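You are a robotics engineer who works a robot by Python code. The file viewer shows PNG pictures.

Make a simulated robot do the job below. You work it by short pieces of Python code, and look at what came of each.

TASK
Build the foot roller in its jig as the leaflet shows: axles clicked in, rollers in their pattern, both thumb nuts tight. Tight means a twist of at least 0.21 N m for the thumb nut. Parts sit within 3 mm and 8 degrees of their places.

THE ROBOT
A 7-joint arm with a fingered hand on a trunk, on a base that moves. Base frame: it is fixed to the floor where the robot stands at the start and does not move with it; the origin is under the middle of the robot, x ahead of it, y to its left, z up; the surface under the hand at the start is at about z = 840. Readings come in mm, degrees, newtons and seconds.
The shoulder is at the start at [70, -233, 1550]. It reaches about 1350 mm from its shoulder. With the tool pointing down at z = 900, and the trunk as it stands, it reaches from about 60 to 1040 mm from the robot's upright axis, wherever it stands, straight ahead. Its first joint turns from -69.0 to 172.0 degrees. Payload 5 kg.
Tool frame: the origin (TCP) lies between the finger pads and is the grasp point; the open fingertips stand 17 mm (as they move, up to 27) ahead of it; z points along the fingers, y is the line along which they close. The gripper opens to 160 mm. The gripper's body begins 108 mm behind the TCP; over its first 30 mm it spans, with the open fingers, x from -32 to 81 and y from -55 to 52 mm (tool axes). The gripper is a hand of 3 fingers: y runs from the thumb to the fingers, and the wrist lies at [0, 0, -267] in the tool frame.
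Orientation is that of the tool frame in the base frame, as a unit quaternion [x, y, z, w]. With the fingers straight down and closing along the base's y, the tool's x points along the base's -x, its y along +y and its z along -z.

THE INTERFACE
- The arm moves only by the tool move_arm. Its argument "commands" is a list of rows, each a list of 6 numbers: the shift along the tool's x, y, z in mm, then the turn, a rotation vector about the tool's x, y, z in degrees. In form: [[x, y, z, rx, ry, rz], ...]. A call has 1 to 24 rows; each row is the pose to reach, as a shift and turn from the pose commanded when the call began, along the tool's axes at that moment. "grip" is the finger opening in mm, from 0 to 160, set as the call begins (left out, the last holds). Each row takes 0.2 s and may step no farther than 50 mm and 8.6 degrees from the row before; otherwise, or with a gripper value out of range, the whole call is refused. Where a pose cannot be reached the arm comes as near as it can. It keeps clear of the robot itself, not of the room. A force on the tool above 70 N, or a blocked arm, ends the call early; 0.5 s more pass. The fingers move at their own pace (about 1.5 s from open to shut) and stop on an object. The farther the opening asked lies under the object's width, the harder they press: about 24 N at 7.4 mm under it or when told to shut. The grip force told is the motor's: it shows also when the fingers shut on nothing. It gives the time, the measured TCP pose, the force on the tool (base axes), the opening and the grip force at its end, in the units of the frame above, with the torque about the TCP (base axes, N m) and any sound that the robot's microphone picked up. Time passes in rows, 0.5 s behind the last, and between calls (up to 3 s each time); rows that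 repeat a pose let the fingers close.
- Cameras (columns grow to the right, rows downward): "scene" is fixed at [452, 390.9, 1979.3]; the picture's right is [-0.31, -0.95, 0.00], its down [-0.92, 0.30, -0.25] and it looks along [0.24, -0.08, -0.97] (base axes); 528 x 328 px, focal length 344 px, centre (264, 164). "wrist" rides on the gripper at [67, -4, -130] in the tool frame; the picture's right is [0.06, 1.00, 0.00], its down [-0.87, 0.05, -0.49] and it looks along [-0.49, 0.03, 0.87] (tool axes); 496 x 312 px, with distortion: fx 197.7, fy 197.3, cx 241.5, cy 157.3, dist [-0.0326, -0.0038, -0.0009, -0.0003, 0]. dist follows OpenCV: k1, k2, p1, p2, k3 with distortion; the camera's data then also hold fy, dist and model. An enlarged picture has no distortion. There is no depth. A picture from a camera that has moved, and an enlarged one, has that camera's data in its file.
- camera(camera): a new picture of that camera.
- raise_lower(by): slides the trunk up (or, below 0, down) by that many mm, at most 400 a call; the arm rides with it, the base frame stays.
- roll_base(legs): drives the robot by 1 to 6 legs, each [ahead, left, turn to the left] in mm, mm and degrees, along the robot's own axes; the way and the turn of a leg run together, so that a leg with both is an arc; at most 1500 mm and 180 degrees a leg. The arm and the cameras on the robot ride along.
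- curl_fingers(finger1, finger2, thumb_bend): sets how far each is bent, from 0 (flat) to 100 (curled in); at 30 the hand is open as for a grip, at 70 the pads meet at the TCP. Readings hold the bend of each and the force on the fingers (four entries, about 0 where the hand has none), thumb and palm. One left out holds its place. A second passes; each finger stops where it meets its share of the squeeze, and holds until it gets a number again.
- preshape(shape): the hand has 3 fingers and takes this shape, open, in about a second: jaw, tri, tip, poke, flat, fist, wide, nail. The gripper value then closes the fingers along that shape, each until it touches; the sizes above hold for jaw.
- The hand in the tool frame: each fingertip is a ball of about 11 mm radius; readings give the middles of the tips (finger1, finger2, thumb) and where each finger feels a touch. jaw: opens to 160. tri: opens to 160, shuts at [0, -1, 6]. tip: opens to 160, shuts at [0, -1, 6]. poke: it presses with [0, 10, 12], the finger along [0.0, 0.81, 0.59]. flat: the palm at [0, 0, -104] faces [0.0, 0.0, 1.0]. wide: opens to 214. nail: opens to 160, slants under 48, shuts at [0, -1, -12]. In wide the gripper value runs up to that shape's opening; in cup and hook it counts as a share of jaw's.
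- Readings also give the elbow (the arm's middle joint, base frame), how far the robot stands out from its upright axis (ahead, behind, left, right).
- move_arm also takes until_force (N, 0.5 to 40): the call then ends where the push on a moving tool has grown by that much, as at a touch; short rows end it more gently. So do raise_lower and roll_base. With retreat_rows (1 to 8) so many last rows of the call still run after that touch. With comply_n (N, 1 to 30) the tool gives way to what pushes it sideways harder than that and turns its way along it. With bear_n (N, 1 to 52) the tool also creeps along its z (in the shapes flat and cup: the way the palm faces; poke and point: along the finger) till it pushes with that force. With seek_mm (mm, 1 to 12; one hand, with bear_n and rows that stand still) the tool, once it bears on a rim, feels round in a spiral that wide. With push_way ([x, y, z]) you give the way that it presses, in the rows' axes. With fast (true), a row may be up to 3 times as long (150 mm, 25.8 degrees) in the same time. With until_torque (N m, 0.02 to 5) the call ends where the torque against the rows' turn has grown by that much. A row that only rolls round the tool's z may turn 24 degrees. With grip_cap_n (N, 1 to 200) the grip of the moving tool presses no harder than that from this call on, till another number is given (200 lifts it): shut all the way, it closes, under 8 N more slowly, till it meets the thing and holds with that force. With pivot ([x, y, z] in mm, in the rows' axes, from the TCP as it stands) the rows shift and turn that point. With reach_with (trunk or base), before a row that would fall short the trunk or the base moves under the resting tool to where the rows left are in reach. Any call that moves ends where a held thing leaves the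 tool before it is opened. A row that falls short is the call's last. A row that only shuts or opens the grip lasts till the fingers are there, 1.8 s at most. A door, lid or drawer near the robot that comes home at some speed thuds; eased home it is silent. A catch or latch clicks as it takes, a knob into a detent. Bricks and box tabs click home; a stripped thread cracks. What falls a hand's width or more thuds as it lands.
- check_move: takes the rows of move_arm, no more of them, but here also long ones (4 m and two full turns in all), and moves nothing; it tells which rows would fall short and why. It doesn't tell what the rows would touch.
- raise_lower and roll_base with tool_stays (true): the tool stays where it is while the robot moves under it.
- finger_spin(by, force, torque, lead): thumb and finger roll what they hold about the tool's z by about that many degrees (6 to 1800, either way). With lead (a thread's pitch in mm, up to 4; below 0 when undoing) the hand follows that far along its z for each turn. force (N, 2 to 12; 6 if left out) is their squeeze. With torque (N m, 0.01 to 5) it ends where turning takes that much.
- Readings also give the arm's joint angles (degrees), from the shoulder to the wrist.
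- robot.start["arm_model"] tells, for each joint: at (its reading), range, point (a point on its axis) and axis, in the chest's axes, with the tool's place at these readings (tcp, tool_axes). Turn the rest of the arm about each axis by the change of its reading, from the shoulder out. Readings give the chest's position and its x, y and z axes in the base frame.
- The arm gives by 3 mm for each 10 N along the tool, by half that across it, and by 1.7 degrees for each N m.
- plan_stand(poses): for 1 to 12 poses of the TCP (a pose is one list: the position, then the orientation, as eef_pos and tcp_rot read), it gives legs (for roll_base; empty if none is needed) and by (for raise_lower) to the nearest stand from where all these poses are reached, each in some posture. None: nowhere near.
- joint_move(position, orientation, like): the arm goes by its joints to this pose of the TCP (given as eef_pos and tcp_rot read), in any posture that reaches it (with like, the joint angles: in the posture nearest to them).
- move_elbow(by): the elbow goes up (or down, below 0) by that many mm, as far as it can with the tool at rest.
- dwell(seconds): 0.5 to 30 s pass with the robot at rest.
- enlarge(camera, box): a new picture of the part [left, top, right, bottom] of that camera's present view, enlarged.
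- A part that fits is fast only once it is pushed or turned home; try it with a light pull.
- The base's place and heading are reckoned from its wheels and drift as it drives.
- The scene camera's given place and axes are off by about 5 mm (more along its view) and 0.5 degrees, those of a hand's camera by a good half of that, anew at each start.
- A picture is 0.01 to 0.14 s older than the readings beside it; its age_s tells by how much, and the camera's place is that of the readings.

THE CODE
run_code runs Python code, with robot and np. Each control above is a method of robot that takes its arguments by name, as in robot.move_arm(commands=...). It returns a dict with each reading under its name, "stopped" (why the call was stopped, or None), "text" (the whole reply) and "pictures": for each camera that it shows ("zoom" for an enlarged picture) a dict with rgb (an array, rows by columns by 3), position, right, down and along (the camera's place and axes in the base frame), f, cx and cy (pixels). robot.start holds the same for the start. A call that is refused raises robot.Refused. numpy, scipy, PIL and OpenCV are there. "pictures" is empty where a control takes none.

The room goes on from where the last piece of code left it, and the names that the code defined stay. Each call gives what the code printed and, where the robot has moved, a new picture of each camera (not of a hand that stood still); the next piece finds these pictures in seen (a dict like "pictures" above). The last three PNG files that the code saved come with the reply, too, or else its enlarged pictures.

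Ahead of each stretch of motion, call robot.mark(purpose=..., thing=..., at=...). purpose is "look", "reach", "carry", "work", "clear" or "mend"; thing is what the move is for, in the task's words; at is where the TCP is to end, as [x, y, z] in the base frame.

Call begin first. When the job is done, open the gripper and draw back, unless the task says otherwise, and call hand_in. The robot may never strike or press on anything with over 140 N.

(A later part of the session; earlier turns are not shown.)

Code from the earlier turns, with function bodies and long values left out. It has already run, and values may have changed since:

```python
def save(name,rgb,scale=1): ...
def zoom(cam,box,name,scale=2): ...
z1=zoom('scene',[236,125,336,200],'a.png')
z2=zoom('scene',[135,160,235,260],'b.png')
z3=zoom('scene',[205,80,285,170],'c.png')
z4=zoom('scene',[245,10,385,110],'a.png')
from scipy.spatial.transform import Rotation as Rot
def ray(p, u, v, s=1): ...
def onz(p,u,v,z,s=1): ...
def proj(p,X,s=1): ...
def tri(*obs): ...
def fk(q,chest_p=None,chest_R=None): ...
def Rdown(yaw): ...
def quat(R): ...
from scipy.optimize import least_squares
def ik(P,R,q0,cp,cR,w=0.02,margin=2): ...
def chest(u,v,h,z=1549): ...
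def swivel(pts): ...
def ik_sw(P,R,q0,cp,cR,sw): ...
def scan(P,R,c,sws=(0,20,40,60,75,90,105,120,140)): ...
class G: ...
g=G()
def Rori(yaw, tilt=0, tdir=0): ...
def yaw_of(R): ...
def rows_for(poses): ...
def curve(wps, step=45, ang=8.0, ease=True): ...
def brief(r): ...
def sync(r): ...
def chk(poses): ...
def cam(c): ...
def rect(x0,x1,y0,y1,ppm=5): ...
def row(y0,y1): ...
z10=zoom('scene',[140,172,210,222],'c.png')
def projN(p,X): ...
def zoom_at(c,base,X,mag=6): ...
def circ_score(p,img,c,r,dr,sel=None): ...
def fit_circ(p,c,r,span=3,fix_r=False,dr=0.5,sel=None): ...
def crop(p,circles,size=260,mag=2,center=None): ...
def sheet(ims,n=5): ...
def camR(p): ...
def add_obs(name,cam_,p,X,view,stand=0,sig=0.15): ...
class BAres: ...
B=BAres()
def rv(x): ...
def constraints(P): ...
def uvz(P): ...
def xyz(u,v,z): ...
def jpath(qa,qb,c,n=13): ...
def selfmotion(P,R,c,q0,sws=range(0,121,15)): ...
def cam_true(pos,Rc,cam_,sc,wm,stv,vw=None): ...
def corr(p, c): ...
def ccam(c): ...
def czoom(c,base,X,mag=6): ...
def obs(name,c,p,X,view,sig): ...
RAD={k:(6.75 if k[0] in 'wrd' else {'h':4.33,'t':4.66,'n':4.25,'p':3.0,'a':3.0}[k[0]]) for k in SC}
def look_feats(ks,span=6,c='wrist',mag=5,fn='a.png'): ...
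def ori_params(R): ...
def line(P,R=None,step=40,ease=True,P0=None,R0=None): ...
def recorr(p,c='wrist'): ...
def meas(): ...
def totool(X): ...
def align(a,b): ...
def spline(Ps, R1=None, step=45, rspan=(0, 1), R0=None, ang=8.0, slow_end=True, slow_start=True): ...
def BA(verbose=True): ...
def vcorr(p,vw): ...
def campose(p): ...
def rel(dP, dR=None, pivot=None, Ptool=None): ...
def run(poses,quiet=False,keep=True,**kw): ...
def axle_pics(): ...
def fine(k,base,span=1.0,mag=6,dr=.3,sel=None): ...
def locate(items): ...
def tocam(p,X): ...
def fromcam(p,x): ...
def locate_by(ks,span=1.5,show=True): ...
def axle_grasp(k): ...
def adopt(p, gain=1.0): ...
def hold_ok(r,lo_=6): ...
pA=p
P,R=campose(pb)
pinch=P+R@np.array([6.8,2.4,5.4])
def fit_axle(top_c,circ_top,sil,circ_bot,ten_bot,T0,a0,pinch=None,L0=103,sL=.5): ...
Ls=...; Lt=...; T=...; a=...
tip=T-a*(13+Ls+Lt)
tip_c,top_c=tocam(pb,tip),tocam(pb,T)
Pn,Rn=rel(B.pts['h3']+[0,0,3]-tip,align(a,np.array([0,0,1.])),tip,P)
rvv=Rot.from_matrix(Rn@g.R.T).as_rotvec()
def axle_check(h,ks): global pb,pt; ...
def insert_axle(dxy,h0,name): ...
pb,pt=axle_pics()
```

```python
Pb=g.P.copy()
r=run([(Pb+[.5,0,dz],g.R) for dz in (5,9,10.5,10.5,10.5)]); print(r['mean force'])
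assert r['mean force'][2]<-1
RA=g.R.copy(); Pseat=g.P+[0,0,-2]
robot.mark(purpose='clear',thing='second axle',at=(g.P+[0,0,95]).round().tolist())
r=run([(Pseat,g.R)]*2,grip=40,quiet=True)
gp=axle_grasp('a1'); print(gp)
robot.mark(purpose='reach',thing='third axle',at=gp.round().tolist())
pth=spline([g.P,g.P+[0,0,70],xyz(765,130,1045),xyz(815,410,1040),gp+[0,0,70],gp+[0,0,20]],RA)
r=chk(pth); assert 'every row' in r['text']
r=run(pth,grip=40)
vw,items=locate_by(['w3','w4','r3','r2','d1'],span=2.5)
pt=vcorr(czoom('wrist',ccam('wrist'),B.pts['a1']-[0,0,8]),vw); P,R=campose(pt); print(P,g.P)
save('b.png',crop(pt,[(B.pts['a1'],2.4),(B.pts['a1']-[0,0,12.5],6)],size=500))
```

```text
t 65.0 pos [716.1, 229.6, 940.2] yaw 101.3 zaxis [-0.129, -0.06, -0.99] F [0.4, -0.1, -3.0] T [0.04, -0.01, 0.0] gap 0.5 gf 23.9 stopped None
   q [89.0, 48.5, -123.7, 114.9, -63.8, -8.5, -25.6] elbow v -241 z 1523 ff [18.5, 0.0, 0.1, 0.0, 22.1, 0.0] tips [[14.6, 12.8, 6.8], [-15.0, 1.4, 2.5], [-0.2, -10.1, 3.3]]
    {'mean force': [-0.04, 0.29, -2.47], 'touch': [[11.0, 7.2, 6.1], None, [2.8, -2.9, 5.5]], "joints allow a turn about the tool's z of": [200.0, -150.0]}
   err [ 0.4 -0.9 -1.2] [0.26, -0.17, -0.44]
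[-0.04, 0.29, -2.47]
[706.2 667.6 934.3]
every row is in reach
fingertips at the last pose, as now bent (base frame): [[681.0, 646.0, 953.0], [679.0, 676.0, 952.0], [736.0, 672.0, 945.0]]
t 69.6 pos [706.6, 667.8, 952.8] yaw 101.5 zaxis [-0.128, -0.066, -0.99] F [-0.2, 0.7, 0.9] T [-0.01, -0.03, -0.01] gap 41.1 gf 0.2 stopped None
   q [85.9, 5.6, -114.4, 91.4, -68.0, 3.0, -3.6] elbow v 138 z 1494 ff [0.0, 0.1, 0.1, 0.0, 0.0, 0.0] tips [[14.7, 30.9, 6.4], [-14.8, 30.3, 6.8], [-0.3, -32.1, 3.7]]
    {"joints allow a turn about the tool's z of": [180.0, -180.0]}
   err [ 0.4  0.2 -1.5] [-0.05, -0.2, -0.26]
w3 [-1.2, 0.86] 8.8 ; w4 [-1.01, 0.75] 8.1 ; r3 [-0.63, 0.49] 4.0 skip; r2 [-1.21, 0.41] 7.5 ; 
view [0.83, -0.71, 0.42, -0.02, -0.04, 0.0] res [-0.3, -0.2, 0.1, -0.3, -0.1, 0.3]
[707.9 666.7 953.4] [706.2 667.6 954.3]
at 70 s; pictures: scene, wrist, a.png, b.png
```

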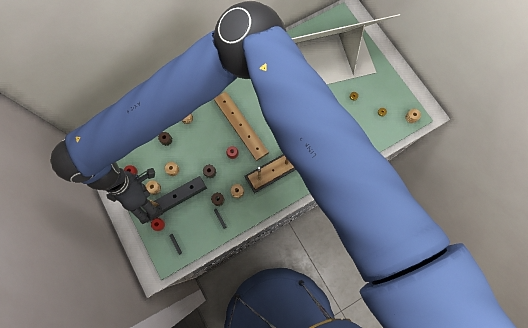

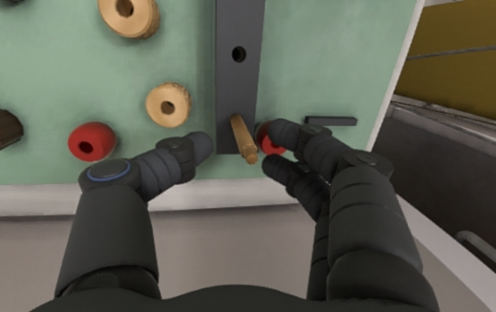

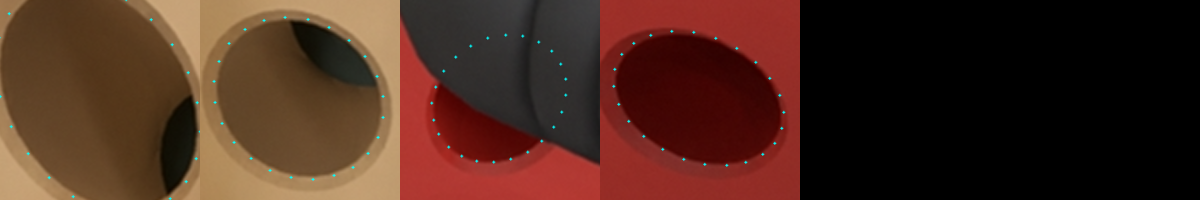

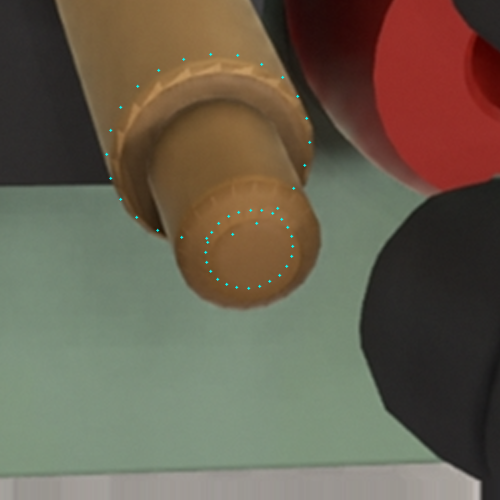

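```python
adopt(pt)
gp=axle_grasp('a1')+[0,.3,0]
r=run([(gp+[0,0,8],RA),(gp+[0,0,2],RA),(gp,RA)],grip=26,quiet=True)
r=run([(gp,RA)],grip=0); print(r.get('touch'))
assert hold_ok(r)
hov=B.pts['h2']+[0,0,7]+[1.8,7.8,83.2]; print(hov,uvz(hov))
pth=spline([g.P,g.P+[0,0,62],xyz(824,430,1025),xyz(805,215,1038),xyz(760,135,1030),hov+[0,0,40],hov],RA)
r=chk(pth); assert 'every row' in r['text']
for P_,R_ in pth: print(uvz(P_),end=' ')
robot.mark(purpose='carry',thing='third axle to the base rail',at=(hov-[0,0,20]).round().tolist())
r=run(pth); print(r.get('touch'))
pb,pt=axle_pics()
vw,items=locate_by(['h2','t2','t3','t4','t5','w2'],span=2); pb=vcorr(pb,vw); pt=vcorr(pt,vw); print(campose(pb)[0],g.P)
```

```text
t 72.1 pos [706.0, 667.8, 933.3] yaw 101.3 zaxis [-0.13, -0.064, -0.989] F [0.5, -0.6, 0.2] T [0.0, -0.02, 0.04] gap 0.5 gf 23.6 stopped None
   q [84.6, 5.2, -115.0, 90.1, -67.2, 2.1, -4.3] elbow v 144 z 1482 ff [11.1, 0.1, 0.1, 0.0, 12.6, 0.0] tips [[15.1, 12.2, 7.3], [-16.0, 2.8, 2.5], [-0.7, -10.7, 4.2]]
    {'mean force': [0.23, -0.22, -0.15], 'touch': [[9.6, 7.5, 6.9], None, [1.7, -2.0, 5.5]], "joints allow a turn about the tool's z of": [180.0, -180.0]}
   err [-0.2 -0.1 -1. ] [0.01, -0.11, -0.42]
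[[9.6, 7.5, 6.9], None, [1.7, -2.0, 5.5]]
[706.2 280.9 958. ] [748.9 129.2 958. ]
every row is in reach
fingertips at the last pose, as now bent (base frame): [[696.0, 263.0, 954.0], [699.0, 295.0, 956.0], [714.0, 283.0, 953.0]]
[828.8 508.  956.1] [828.8 507.9 997.4] [ 826.7  471.1 1017. ] [ 823.9  428.8 1025.2] [ 821.3  386.  1029.7] [ 818.7  343.  1032.9] [ 815.6  300.1 1035.4] [ 811.4  257.2 1037.2] [ 804.9  214.5 1038. ] [ 788.9  174.6 1036.7] [ 764.6  139.4 1032. ] [748.9 129.2 997.8] [748.9 129.2 971.5] [748.9 129.2 958. ] t 75.5 pos [704.4, 279.4, 959.3] yaw 101.3 zaxis [-0.13, -0.061, -0.99] F [-0.2, 0.1, 0.2] T [-0.01, -0.02, -0.01] gap 0.3 gf 23.8 stopped None
   q [89.9, 43.7, -122.7, 116.6, -65.0, -7.5, -19.2] elbow v -204 z 1531 ff [15.4, 0.1, 0.0, 0.1, 20.1, 0.0] tips [[15.1, 12.2, 7.3], [-14.3, 1.0, 3.1], [0.9, -9.8, 2.6]]
    {'touch': [[8.1, 6.6, 6.2], None, [0.6, -2.1, 3.5]], "joints allow a turn about the tool's z of": [190.0, -150.0]}
   err [-1.8 -1.5  1.3] [0.17, -0.1, -0.44]
[[8.1, 6.6, 6.2], None, [0.6, -2.1, 3.5]]
h2 [-0.73, 0.02] 6.1 ; t3 [-1.06, 0.9] 10.8 ; t4 [-0.98, 0.79] 11.1 ; t5 [-1.01, 0.66] 10.7 ; 
view [0.64, -0.22, 0.18, -0.01, 0.0, -0.17] res [0.1, 1.0, -0.1, -0.6, -0.0, -0.8, -0.3, -1.0]
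[705.4 280.4 959. ] [706.2 280.9 958. ]
at 76 s; pictures: scene, wrist, b.png, c.png, a.png
```

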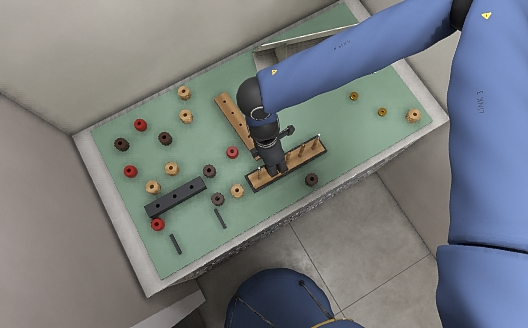

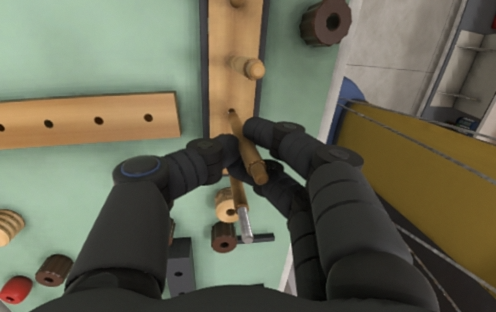

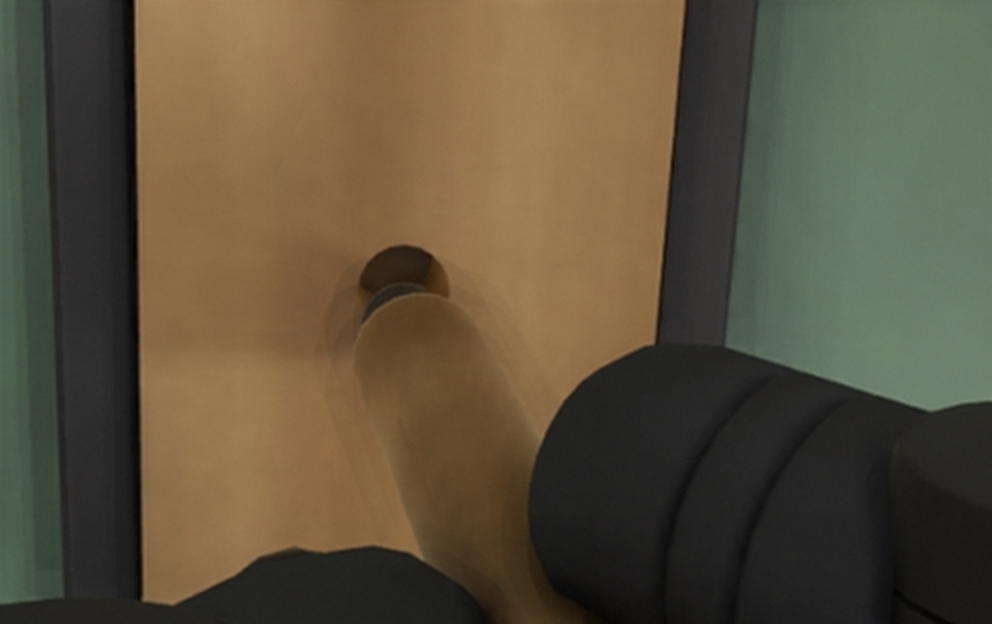

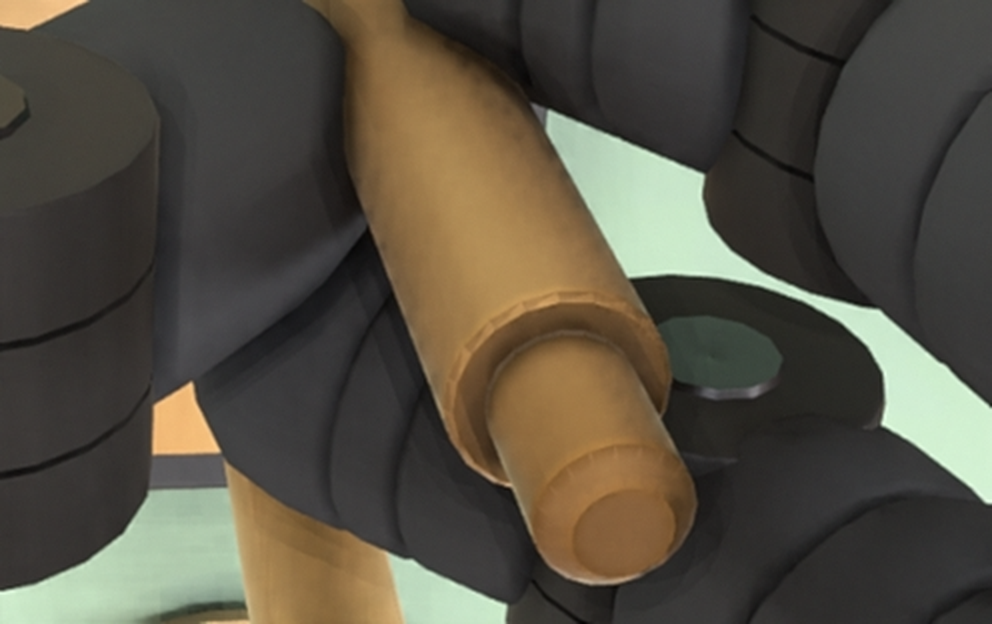

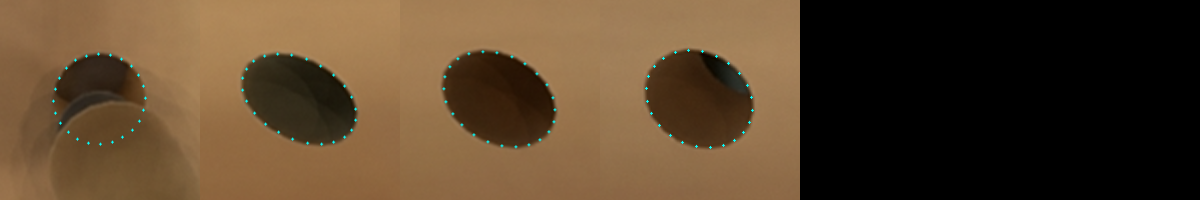

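```python
P,R=campose(pb); pinch=P+R@np.array([4.6,2.3,5.0])
T,a,Ls,Lt=fit_axle([(pt,625,532)],[(pt,441,398),(pt,671,380),(pt,560,291),(pt,508,484),(pt,480,324),(pt,636,312)],[(pt,368,222),(pt,436,392),(pt,540,120),(pt,650,320),(pb,358,385),(pb,422,555),(pb,478,328),(pb,535,432)],[(pb,354,355),(pb,420,293),(pb,375,311),(pb,462,307)],[(pb,362,318),(pb,378,292),(pb,404,283),(pb,428,290)],P+[0,-5,41],np.array([0,0,1.]),pinch,L0=103.5,sL=.3)
tip=T-a*(13+Ls+Lt); hole=onz(pb,404.5,290,B.pts['h2'][2],2); print(tip-hole,hole-B.pts['h2'],np.cross(pinch-T,a),(T-pinch)@a)
```

```text
top [ 700.4  274.8 1002.4] axis [-0.035, 0.003, 0.9994] tilt 2.01 Ls 103.5 Lt 10.4 r 5.96 tl 12.6 cost 9.5 sd [0.3, 0.406, 0.662, 0.002, 0.002, 0.297, 0.457, 0.043, 0.167]
[0.5 1.5 7.7] [-0.  -0.2  0. ] [ 0.5 -1.4  0. ] 47.932590201437655
at 76 s; pictures: none, as the robot has not moved
```

```python
print(pb['nom'][0],pt['nom'][0],[it[0]['nom'][0] for it in items],cam('wrist')['position'])
pb2,pt2=axle_pics(); print(pb2['nom'][0],pt2['nom'][0])
print(np.abs(pb2['rgb'].astype(float)-pb['rgb']).mean())
```

```text
[ 739.2  223.7 1089.1] [ 739.2  223.7 1089.1] [array([ 739.2,  223.7, 1089.1]), array([ 739.2,  223.7, 1089.1]), array([ 739.2,  223.7, 1089.1]), array([ 739.2,  223.7, 1089.1])] [ 739.2  223.7 1089.1]
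[ 739.2  223.7 1089.1] [ 739.2  223.7 1089.1]
5.57474109112214
at 76 s; pictures: b.png, c.png
```

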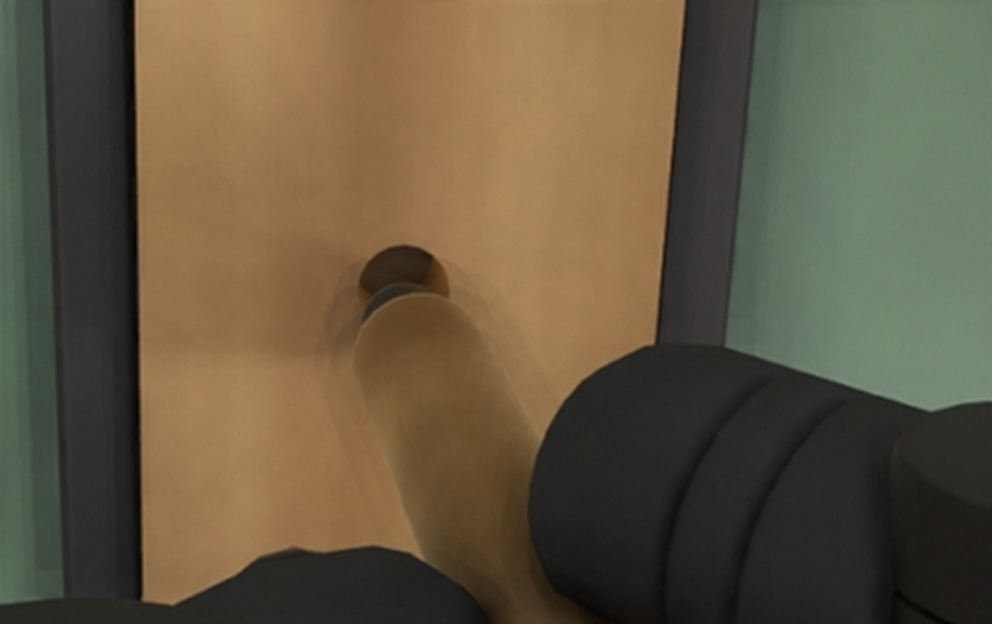

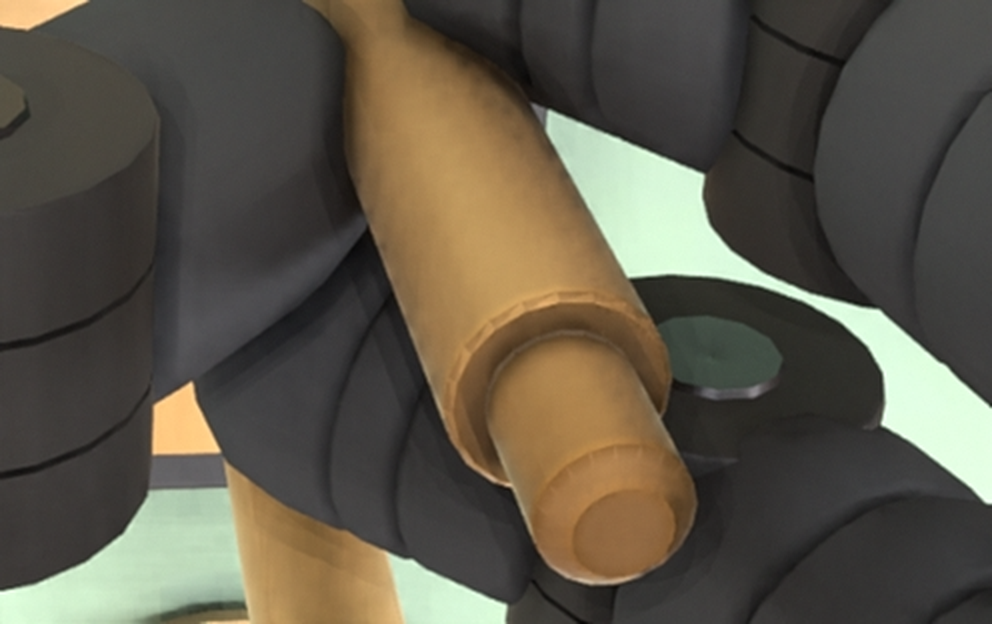

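```python
robot.mark(purpose='work',thing='third axle: click into the base rail',at=[708,279,938])
Pn,Rn=rel(hole+[-.3,0,4.5]-tip,align(a,np.array([0,0,1.])),tip,P)
rvv=Rot.from_matrix(Rn@g.R.T).as_rotvec()
rows=[((g.P+Pn)/2,Rot.from_rotvec(rvv*.5).as_matrix()@g.R),(Pn,Rn)]+[(Pn+[0,0,-dz],Rn) for dz in (1,2.5,4.5,6.5,8.5,10.5,12.5)]
r=run(rows,until_force=5)
if not r['stopped']:
    Pb=g.P.copy()
    r=run([(Pb+[0,0,-dz],g.R) for dz in np.arange(1.5,12.1,1.5)],until_force=20); print('heard',r.get('heard'))
    if r.get('heard')=='snap' and not r['stopped']:
        Pb=g.P.copy(); r=run([(Pb+[.5,0,dz],g.R) for dz in (5,9,10.5,10.5,10.5)]); print(r['mean force'])
pb,pt=axle_pics(); print(campose(pb)[0],g.P)
```

```text
t 77.8 pos [707.0, 278.9, 943.0] yaw 101.5 zaxis [-0.163, -0.058, -0.985] F [0.7, -0.7, -0.3] T [0.03, -0.01, 0.03] gap 0.2 gf 23.9 stopped None
   q [88.5, 43.6, -122.6, 114.0, -64.2, -5.6, -21.6] elbow v -204 z 1520 ff [15.6, 0.0, 0.1, 0.0, 19.9, 0.0] tips [[15.1, 12.2, 7.3], [-14.3, 1.0, 3.1], [0.9, -9.8, 2.6]]
    {'touch': [[9.4, 6.3, 5.6], None, [1.1, -2.4, 4.4]], "joints allow a turn about the tool's z of": [190.0, -150.0]}
   err [-1.2 -0.3  0.7] [0.21, -0.2, -0.34]
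t 79.8 pos [709.6, 277.0, 932.1] yaw 101.6 zaxis [-0.164, -0.059, -0.985] F [4.5, -7.2, 2.7] T [-0.01, -0.02, 0.08] gap 0.2 gf 24.2 stopped None
   q [87.6, 43.4, -122.7, 113.2, -63.8, -6.2, -22.1] elbow v -206 z 1517 ff [13.1, 0.0, 0.0, 0.0, 0.0, 0.1] tips [[15.3, 1.1, 2.4], [-14.3, 1.0, 3.1], [-0.2, -7.8, 3.0]]
    {'touch': [[7.8, 3.5, -1.4], None, None], "joints allow a turn about the tool's z of": [200.0, -150.0], 'heard': 'snap'}
   err [ 1.4 -2.2  1.8] [0.13, -0.13, -0.26]
heard snap
t 81.1 pos [706.6, 278.3, 940.2] yaw 101.6 zaxis [-0.163, -0.055, -0.985] F [1.3, -2.7, -2.3] T [0.02, 0.01, 0.05] gap 0.2 gf 24.1 stopped None
   q [88.2, 43.6, -122.4, 113.9, -64.3, -6.0, -21.7] elbow v -204 z 1521 ff [0.3, 0.0, 0.1, 0.1, 0.0, 0.0] tips [[14.9, 0.7, 3.4], [-15.1, 1.5, 3.5], [-0.4, -6.1, 3.6]]
    {'mean force': [0.94, -2.47, -1.66], "joints allow a turn about the tool's z of": [190.0, -150.0]}
   err [-2.1 -0.9 -0.6] [0.38, -0.18, -0.28]
[0.94, -2.47, -1.66]
[707.4 278.7 940.7] [708.7 279.2 940.8]
at 81 s; pictures: scene, wrist, b.png, c.png
```

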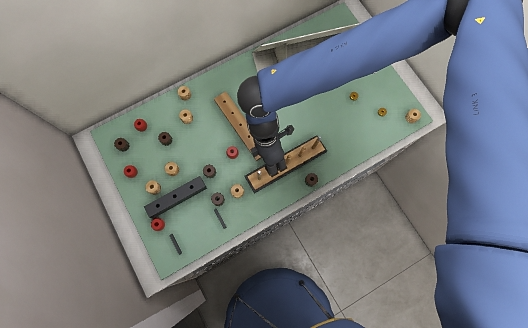

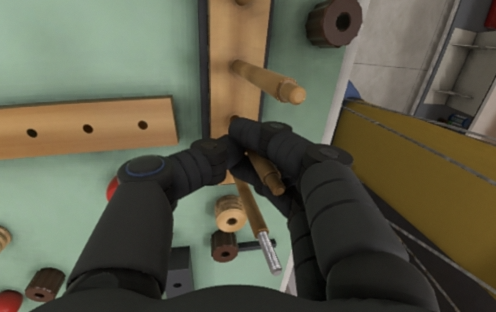

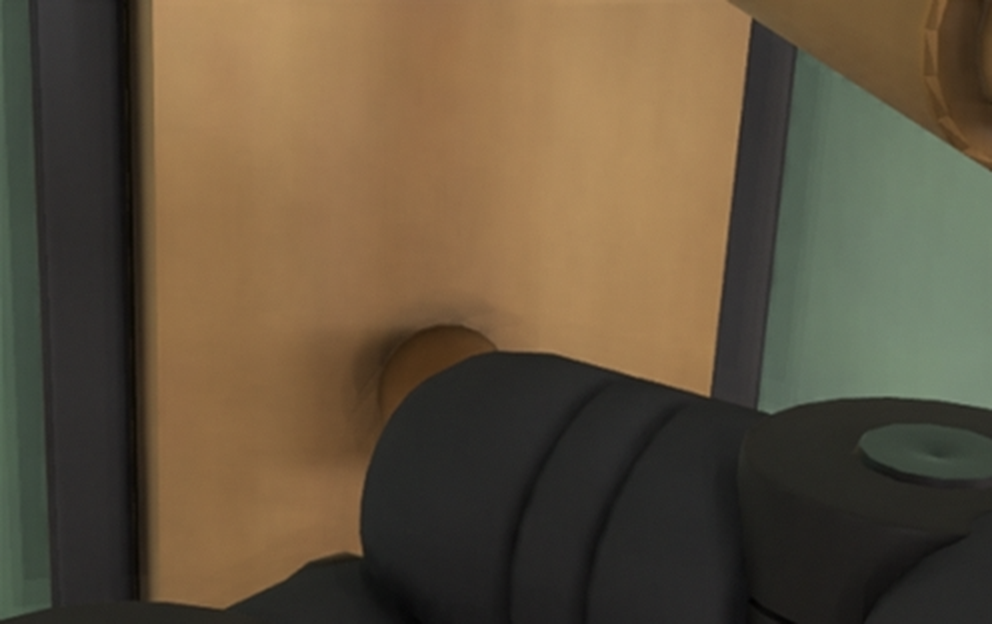

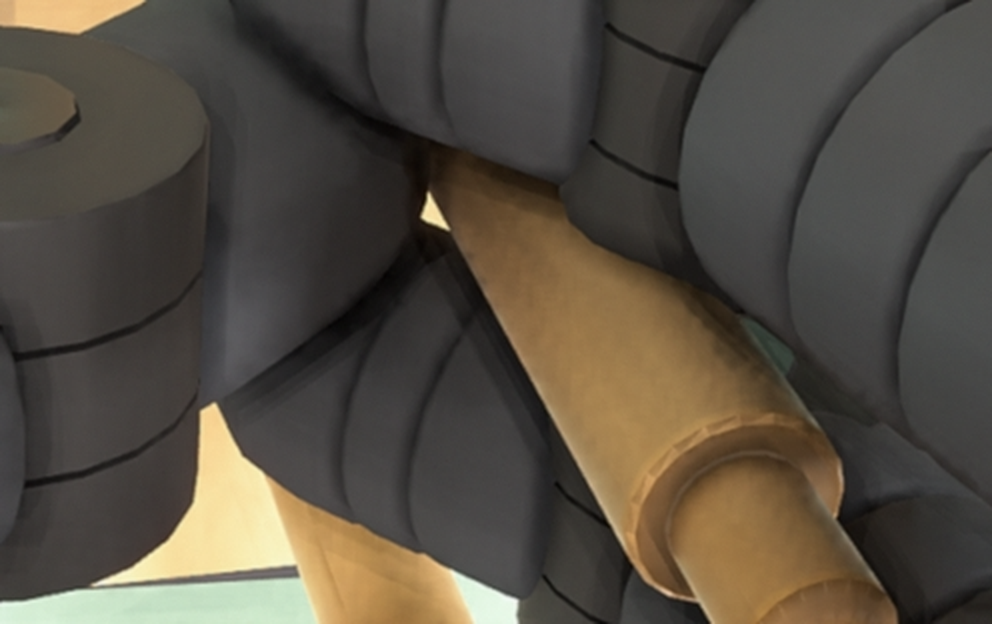

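```python
Sc=ccam('scene'); ps=czoom('scene',Sc,B.pts['h3'],4); im=crop(ps,[(B.pts['h3']+[0,0,116],2.4),(B.pts['h4']+[0,0,116],2.4),(B.pts['p5'],3),(B.pts['p1'],3),(B.pts['h4'],6)],size=900,mag=2.5,center=B.pts['h3']+[0,0,50]); save('a.png',im)
pw=corr(robot.enlarge(camera='wrist',box=[140,0,360,290])['pictures']['zoom'],'wrist'); save('b.png',pw['rgb'],3)
for k,uv in [('p5',None),('p1',None)]:
    p=czoom('scene',Sc,B.pts[k]); c_,r_,s=fit_circ(p,B.pts[k],3,span=16,fix_r=True); print(k,uvz(c_)-uvz(B.pts[k]),s)
```

```text
p5 [-9.4  2.2  0. ] 13.13073192579633
p1 [-10.8   4.9   0. ] 13.906089335025944
at 81 s; pictures: a.png, b.png
```

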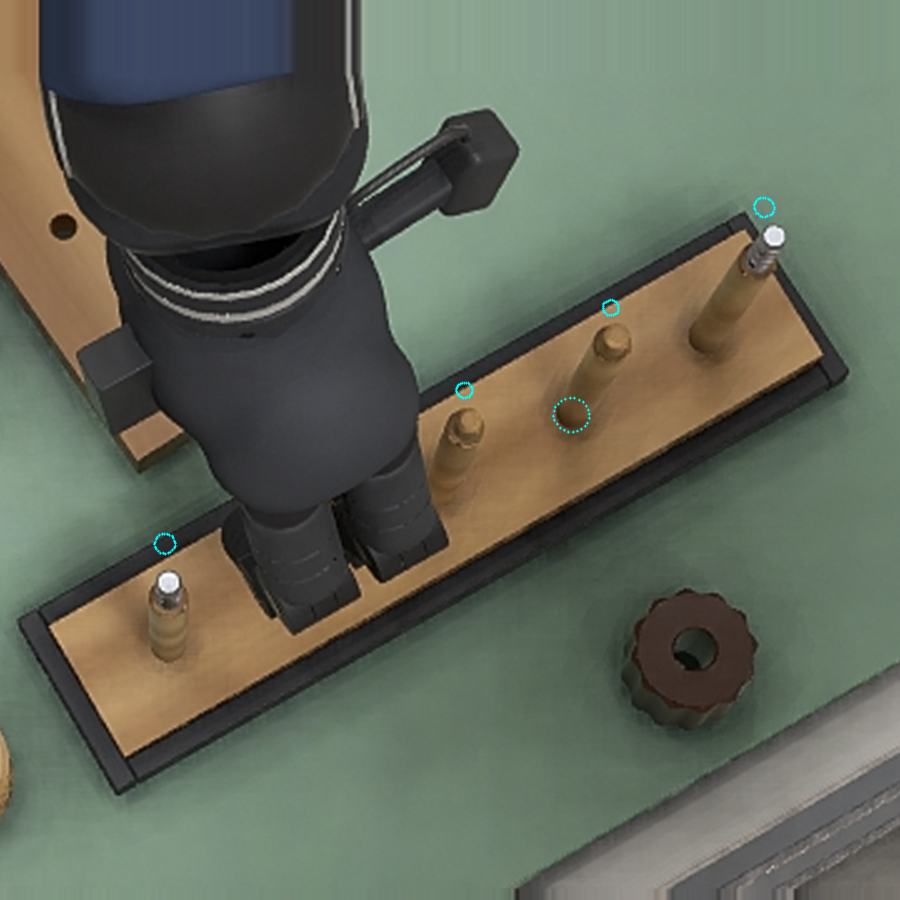

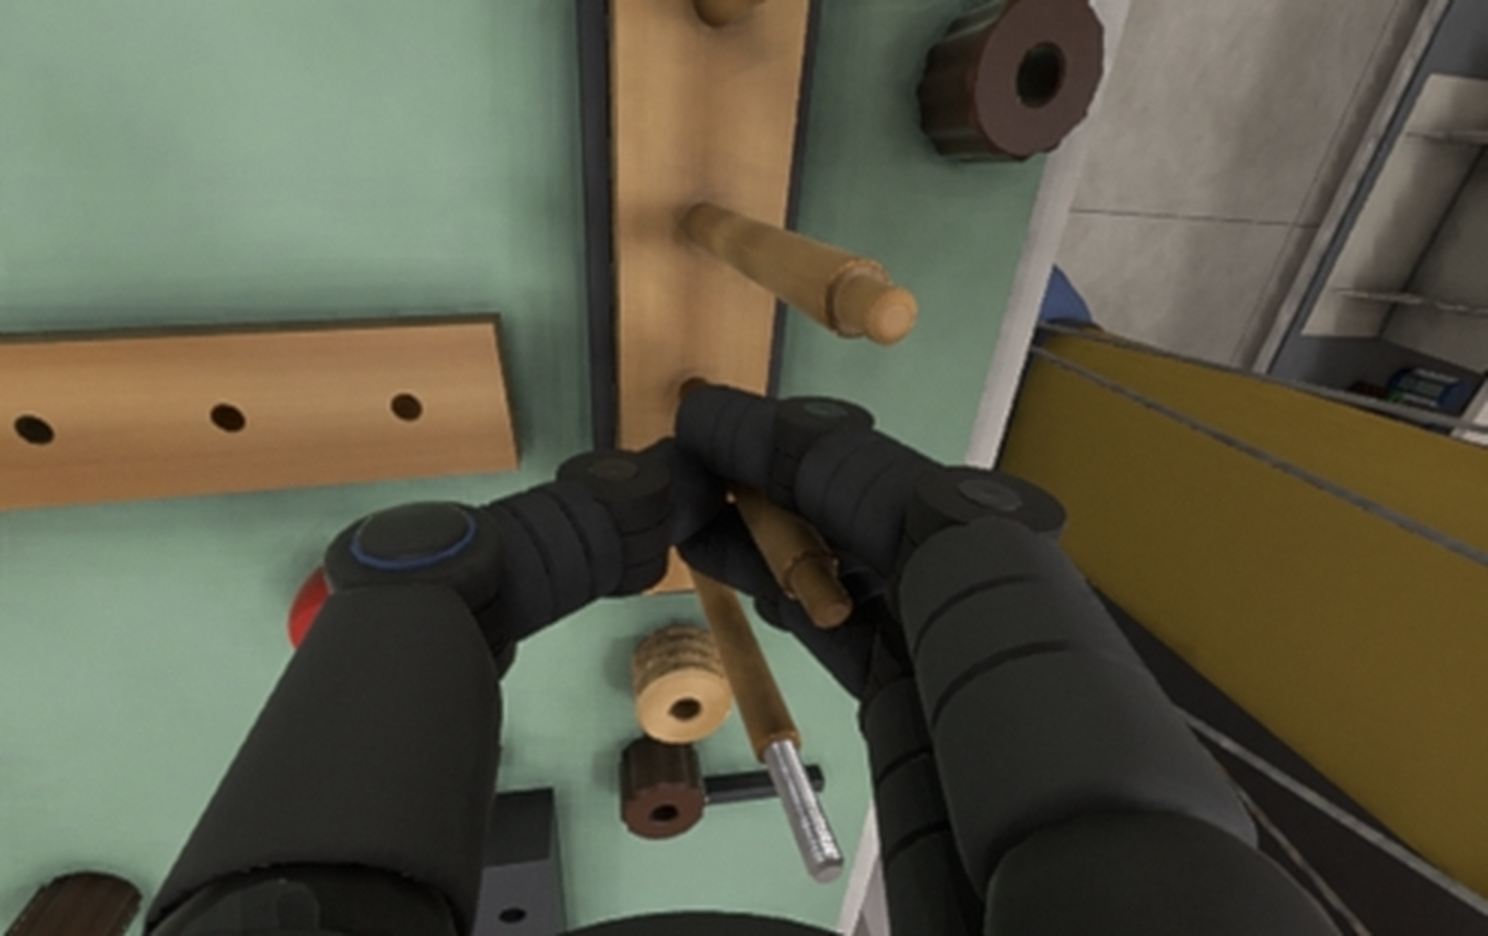

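```python
robot.mark(purpose='mend',thing='base rail back flat in its jig',at=(g.P+xyz(6.5,-4.6,-9)).round().tolist())
Pb=g.P.copy()
r=run([(Pb+xyz(u,v,z),g.R) for u,v,z in [(1,-.3,-2),(2,-.8,-4),(3.5,-1.5,-6),(5,-2.8,-8),(6.5,-4.6,-9)]],until_force=7)
def jig_check(ks=('p1','p5'),fn='a.png',span=6):
    Sc=ccam('scene'); ims=[]
    for k in ks:
        p=czoom('scene',Sc,B.pts[k]); c_,r_,s=fit_circ(p,B.pts[k],RAD[k],span=span,fix_r=True,dr=.4); print(k,np.round(uvz(c_)-uvz(B.pts[k]),2).tolist(),round(s,1)); ims.append(crop(p,[(c_,RAD[k])],mag=3))
    if fn: save(fn,np.hstack(ims))
jig_check(span=12)
pw=corr(robot.enlarge(camera='wrist',box=[140,0,360,290])['pictures']['zoom'],'wrist'); save('b.png',pw['rgb'],3)
```

```text
t 82.6 pos [714.7, 275.8, 932.2] yaw 101.5 zaxis [-0.164, -0.056, -0.985] F [-0.2, 0.8, 0.5] T [-0.04, -0.01, 0.01] gap 0.2 gf 16.9 stopped None
   q [87.6, 43.6, -122.4, 112.5, -63.9, -5.8, -22.9] elbow v -207 z 1513 ff [0.0, 0.1, 0.2, 0.0, 0.0, 0.0] tips [[14.6, 1.9, 3.8], [-15.0, 0.7, 3.1], [-0.4, -6.1, 3.6]]
    {"joints allow a turn about the tool's z of": [200.0, -150.0]}
   err [-1.4 -0.2  0.4] [0.28, -0.11, -0.35]
p1 [-0.39, 0.64, 0.0] 13.5
p5 [-0.5, 0.56, 0.0] 12.8
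at 83 s; pictures: scene, wrist, a.png, b.png
```

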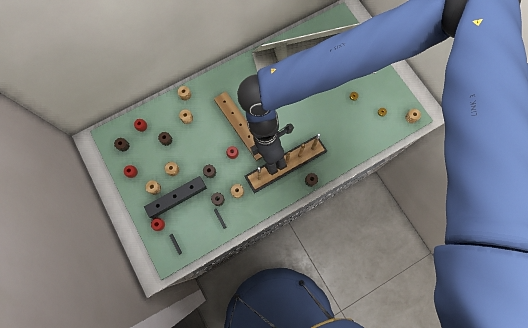

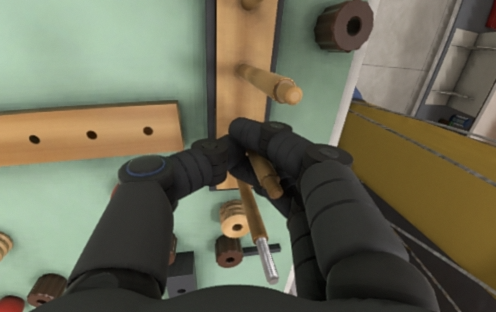

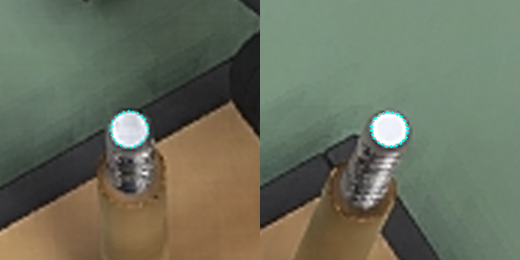

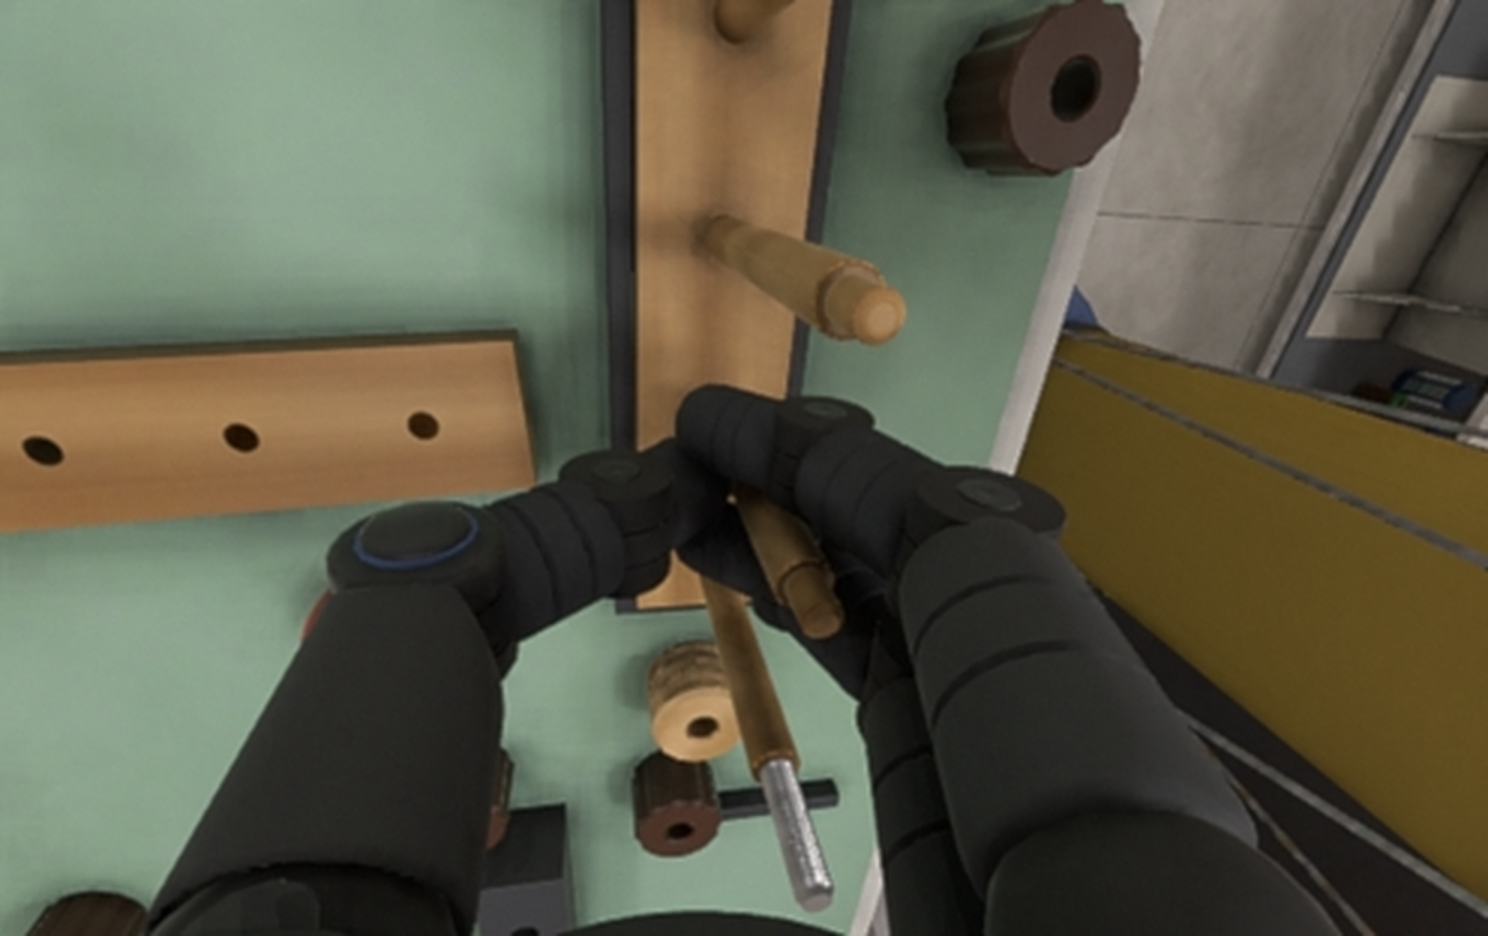

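```python
robot.mark(purpose='clear',thing='third axle',at=(g.P+[0,0,100]).round().tolist())
r=robot.curl_fingers(finger2=58); g.last=r; brief(r)
r=run([(g.P,g.R)]*2,grip=62); print(r['shape'])
jig_check(span=8)
pw=corr(robot.enlarge(camera='wrist',box=[140,0,360,290])['pictures']['zoom'],'wrist'); save('b.png',pw['rgb'],3)
```

```text
t 83.9 pos [714.3, 275.0, 932.0] yaw 101.5 zaxis [-0.164, -0.056, -0.985] F [1.0, -0.7, 0.0] T [0.01, 0.01, 0.01] gap 2.0 gf 0.0 stopped None
   q [87.6, 43.6, -122.5, 112.5, -63.8, -5.8, -23.0] elbow v -203 z 1512 ff [0.0, 0.0, 0.1, 0.1, 0.0, 0.0] tips [[14.9, 2.8, 3.8], [-14.1, 30.5, 6.3], [0.3, -4.3, 3.3]]
    {'mean force': [0.83, 0.82, 0.27]}
t 85.1 pos [714.2, 275.2, 932.0] yaw 101.5 zaxis [-0.164, -0.056, -0.985] F [0.5, -0.1, -0.3] T [0.01, -0.02, 0.0] gap 61.5 gf 0.1 stopped None
   q [87.6, 43.6, -122.5, 112.5, -63.8, -5.8, -23.0] elbow v -203 z 1512 ff [0.0, 0.1, 0.1, 0.1, 0.0, 0.0] tips [[15.1, 41.2, 7.3], [-14.6, 41.2, 6.1], [-0.6, -43.1, 5.3]]
    {'mean force': [0.23, -0.15, -0.11], "joints allow a turn about the tool's z of": [200.0, -150.0]}
   err [-1.9 -0.8  0.2] [0.28, -0.11, -0.35]
tip
p1 [-0.52, 0.41, 0.0] 13.6
p5 [-0.51, 0.27, 0.0] 12.8
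at 85 s; pictures: scene, wrist, a.png, b.png
```

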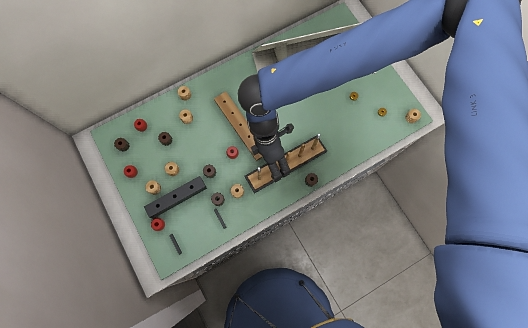

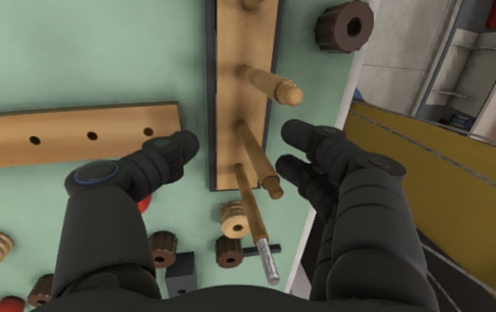

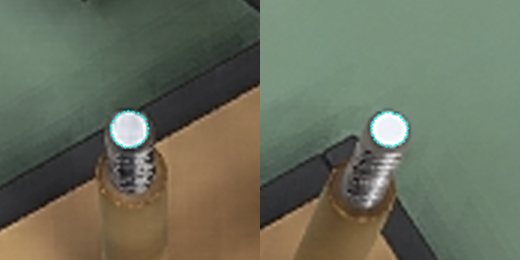

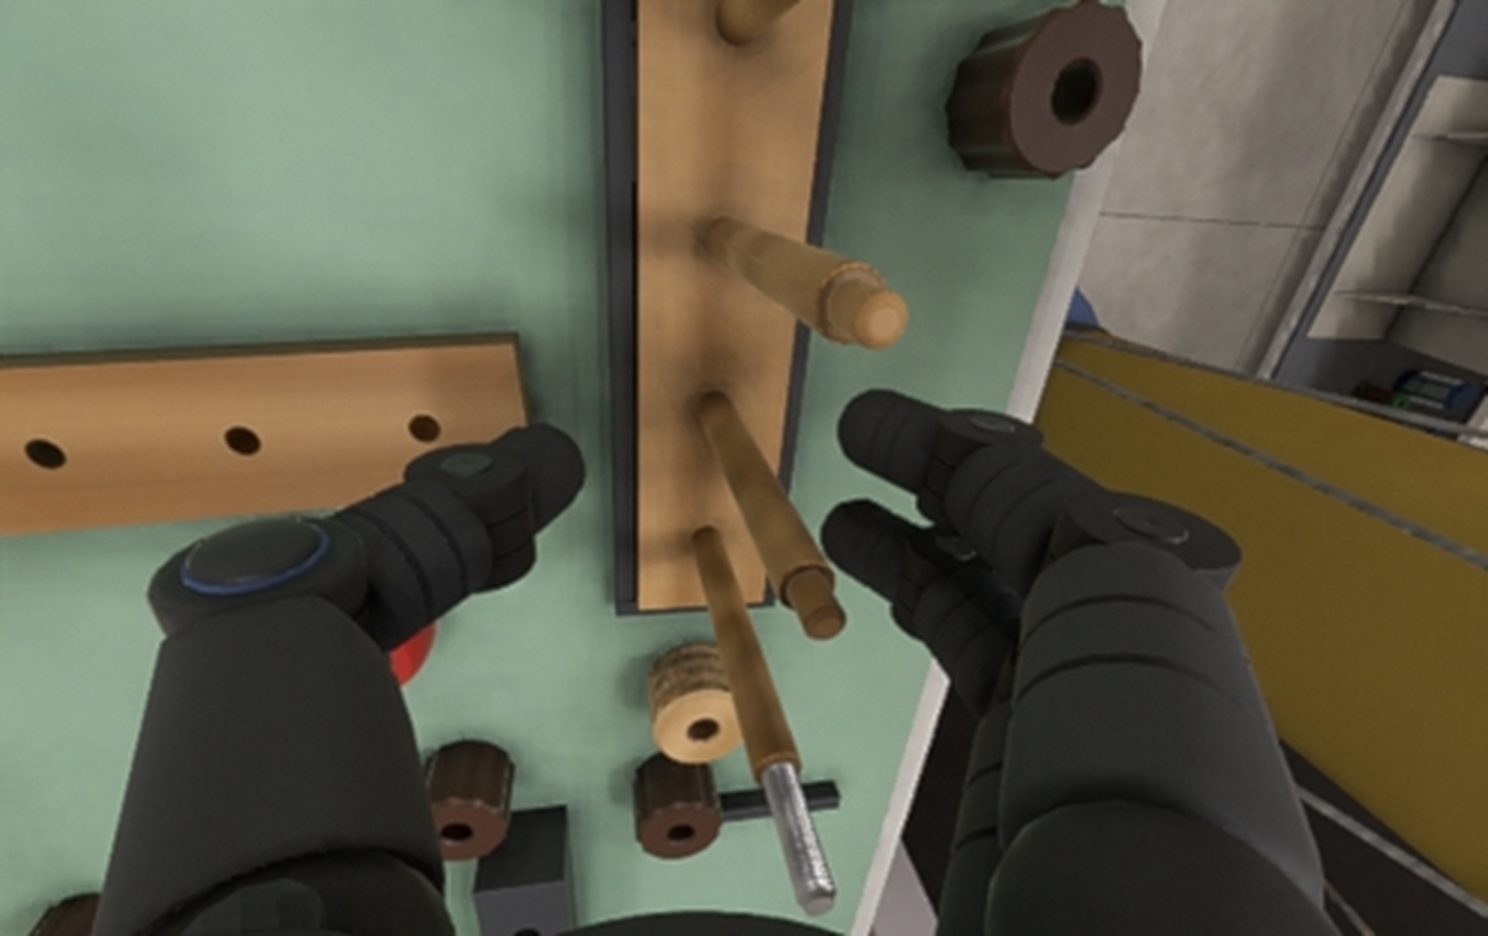

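```python
for k,h in [('A2','h2'),('A3','h3'),('A4','h4')]: B.pts[k]=B.pts[h]+[0,0,116.3]; RAD[k]=2.4
sh=xyz(-.5,.35,0)
for k in ['A2','A3','A4','h2','h3','h4','p1','p5']: B.pts[k]=B.pts[k]+sh
vw,items=locate_by(['t3','t4','t5','w5','d4','d3','p1'],span=2.5)
Wc=ccam('wrist'); ims=[]
for k in ['A2','A3']:
    p=vcorr(czoom('wrist',Wc,B.pts[k]-[0,0,5]),vw); ims.append(crop(p,[(B.pts[k],2.4),(B.pts[k]-[0,0,12.5],6)],size=420))
save('b.png',np.hstack(ims))
pw=vcorr(pw,vw); P,R=campose(pw); print(P,g.P)
def on_toolx(p,u,v,x,s):
    o,d=ray(p,u,v,s); P,R=campose(p); o=R.T@(o-P); d=R.T@d; return o+d*(x-o[0])/d[0]
print('f1 knuckle',on_toolx(pw,993,425,27,3),'f1 mid',on_toolx(pw,1150,522,29,3),'thumb',on_toolx(pw,466,463,14,3),on_toolx(pw,255,560,16,3))
print('mid radius',np.linalg.norm(on_toolx(pw,1240,555,28,3)-on_toolx(pw,1150,528,28,3)),np.linalg.norm(on_toolx(pw,150,595,15,3)-on_toolx(pw,255,565,15,3)),np.linalg.norm(on_toolx(pw,1041,435,26,3)-on_toolx(pw,993,428,26,3)))
z2c=corr(z2,'scene'); z10c=corr(z10,'scene'); z1c=corr(z1,'scene'); z3c=corr(z3,'scene'); z4c=corr(z4,'scene')
print('rack',[uvz(onz(z10c,*uv,889,2)) for uv in [(118,457),(851,51),(923,187),(187,595)]])
print('jig',[uvz(onz(z1c,*uv,861,2)) for uv in [(164,445),(797,90),(890,228),(250,592)]])
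print('rail',[uvz(onz(z3c,*uv,868,2)) for uv in [(302,137),(387,84),(699,527),(611,582)]])
print('bars',[uvz(onz(z2c,*uv,858,2)) for uv in [(725,322),(791,446),(436,488),(499,614)]])
print('stand',[uvz(onz(z4c,*uv,850,2)) for uv in [(199,582),(931,410),(117,278)]],uvz(onz(z4c,178,234,1103,2)))
for k in B.pts: print(k,uvz(B.pts[k]),end='; ')
```

```text
t3 [-1.62, -0.59] 11.0 ; t4 [-1.33, -0.55] 11.1 ; t5 [-1.23, -0.57] 10.4 ; w5 [-1.16, -0.58] 9.1 ; d4 [-0.97, -0.61] 5.1 skip; d3 [-1.41, -0.77] 7.5 ; p1 [-0.64, -0.73] 7.1 ; 
view [0.8, 0.23, 0.31, 0.02, -0.08, -0.03] res [-0.3, 0.1, 0.1, 0.2, -0.1, 0.4, -0.3, -0.1, -0.6, -0.3, 0.4, -0.1]
[715.4 275.6 932.1] [716.1 276.  931.8]
f1 knuckle [ 27.   56.5 -12.6] f1 mid [ 29.   62.3 -54.6] thumb [ 14.  -50.9 -18.1] [ 16.  -67.  -57.6]
mid radius 10.776947006769378 11.752274236272966 9.40337865255335
rack [array([845.2, 539.8, 889. ]), array([845.5, 340.4, 889. ]), array([806.3, 340.9, 889. ]), array([806.8, 539.6, 889. ])]
jig [array([779., 213., 861.]), array([778.5, -72.2, 861. ]), array([712.5, -73. , 861. ]), array([713.4, 212.9, 861. ])]
rail [array([1073.1,  169.5,  868. ]), array([1077.1,  120.6,  868. ]), array([807.5, 103.4, 868. ]), array([805.1, 151.7, 868. ])]
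bars [array([731.2, 349.8, 858. ]), array([661.4, 350.5, 858. ]), array([730.6, 509.5, 858. ]), array([662. , 509.7, 858. ])]
stand [array([991. ,  10.4, 850. ]), array([ 876.3, -394.8,  850. ]), array([1176.1,  -43.9,  850. ])] [1036.2   -3.8 1103. ]
a1 [826.1 499.9 975.9]; a2 [826.  439.9 975.8]; a3 [826.  380.4 975.9]; d1 [1080.5  518.8  882.9]; d2 [1025.4  382.2  882.9]; d3 [848.9 305.8 882.9]; d4 [752.3 325.9 883. ]; d5 [654.4  28.6 882.9]; h2 [745.  122.3 867.8]; h3 [745.   70.3 867.8]; h4 [744.9  18.3 867.8]; k2 [825.9 439.8 889.4]; k3 [825.9 379.9 888.4]; n1 [ 836.6 -266.3  863.8]; n2 [ 736.2 -317.9  863.9]; p1 [ 745.1  174.4 1001.4]; p5 [ 744.8  -33.6 1001.4]; r1 [1112.5  434.1  882.9]; r2 [979.9 532.4 882.9]; r3 [776.9 529.4 882.8]; r4 [867.8 208.6 882.9]; t1 [1044.9  142.7  867.8]; t2 [993.  139.3 867.8]; t3 [941.1 135.9 867.8]; t4 [889.2 132.6 867.8]; t5 [837.4 129.2 867.8]; w1 [1144.5  249.6  882.8]; w2 [1062.   284.6  882.9]; w3 [918.8 409.7 882.9]; w4 [893.4 490.5 882.9]; w5 [744.5 258.5 882.9]; w6 [ 668.5 -397.4  882.9]; A4 [744.9  18.3 984.1]; A2 [745.  122.3 984.1]; A3 [745.   70.3 984.1];
at 85 s; pictures: a.png, b.png
```

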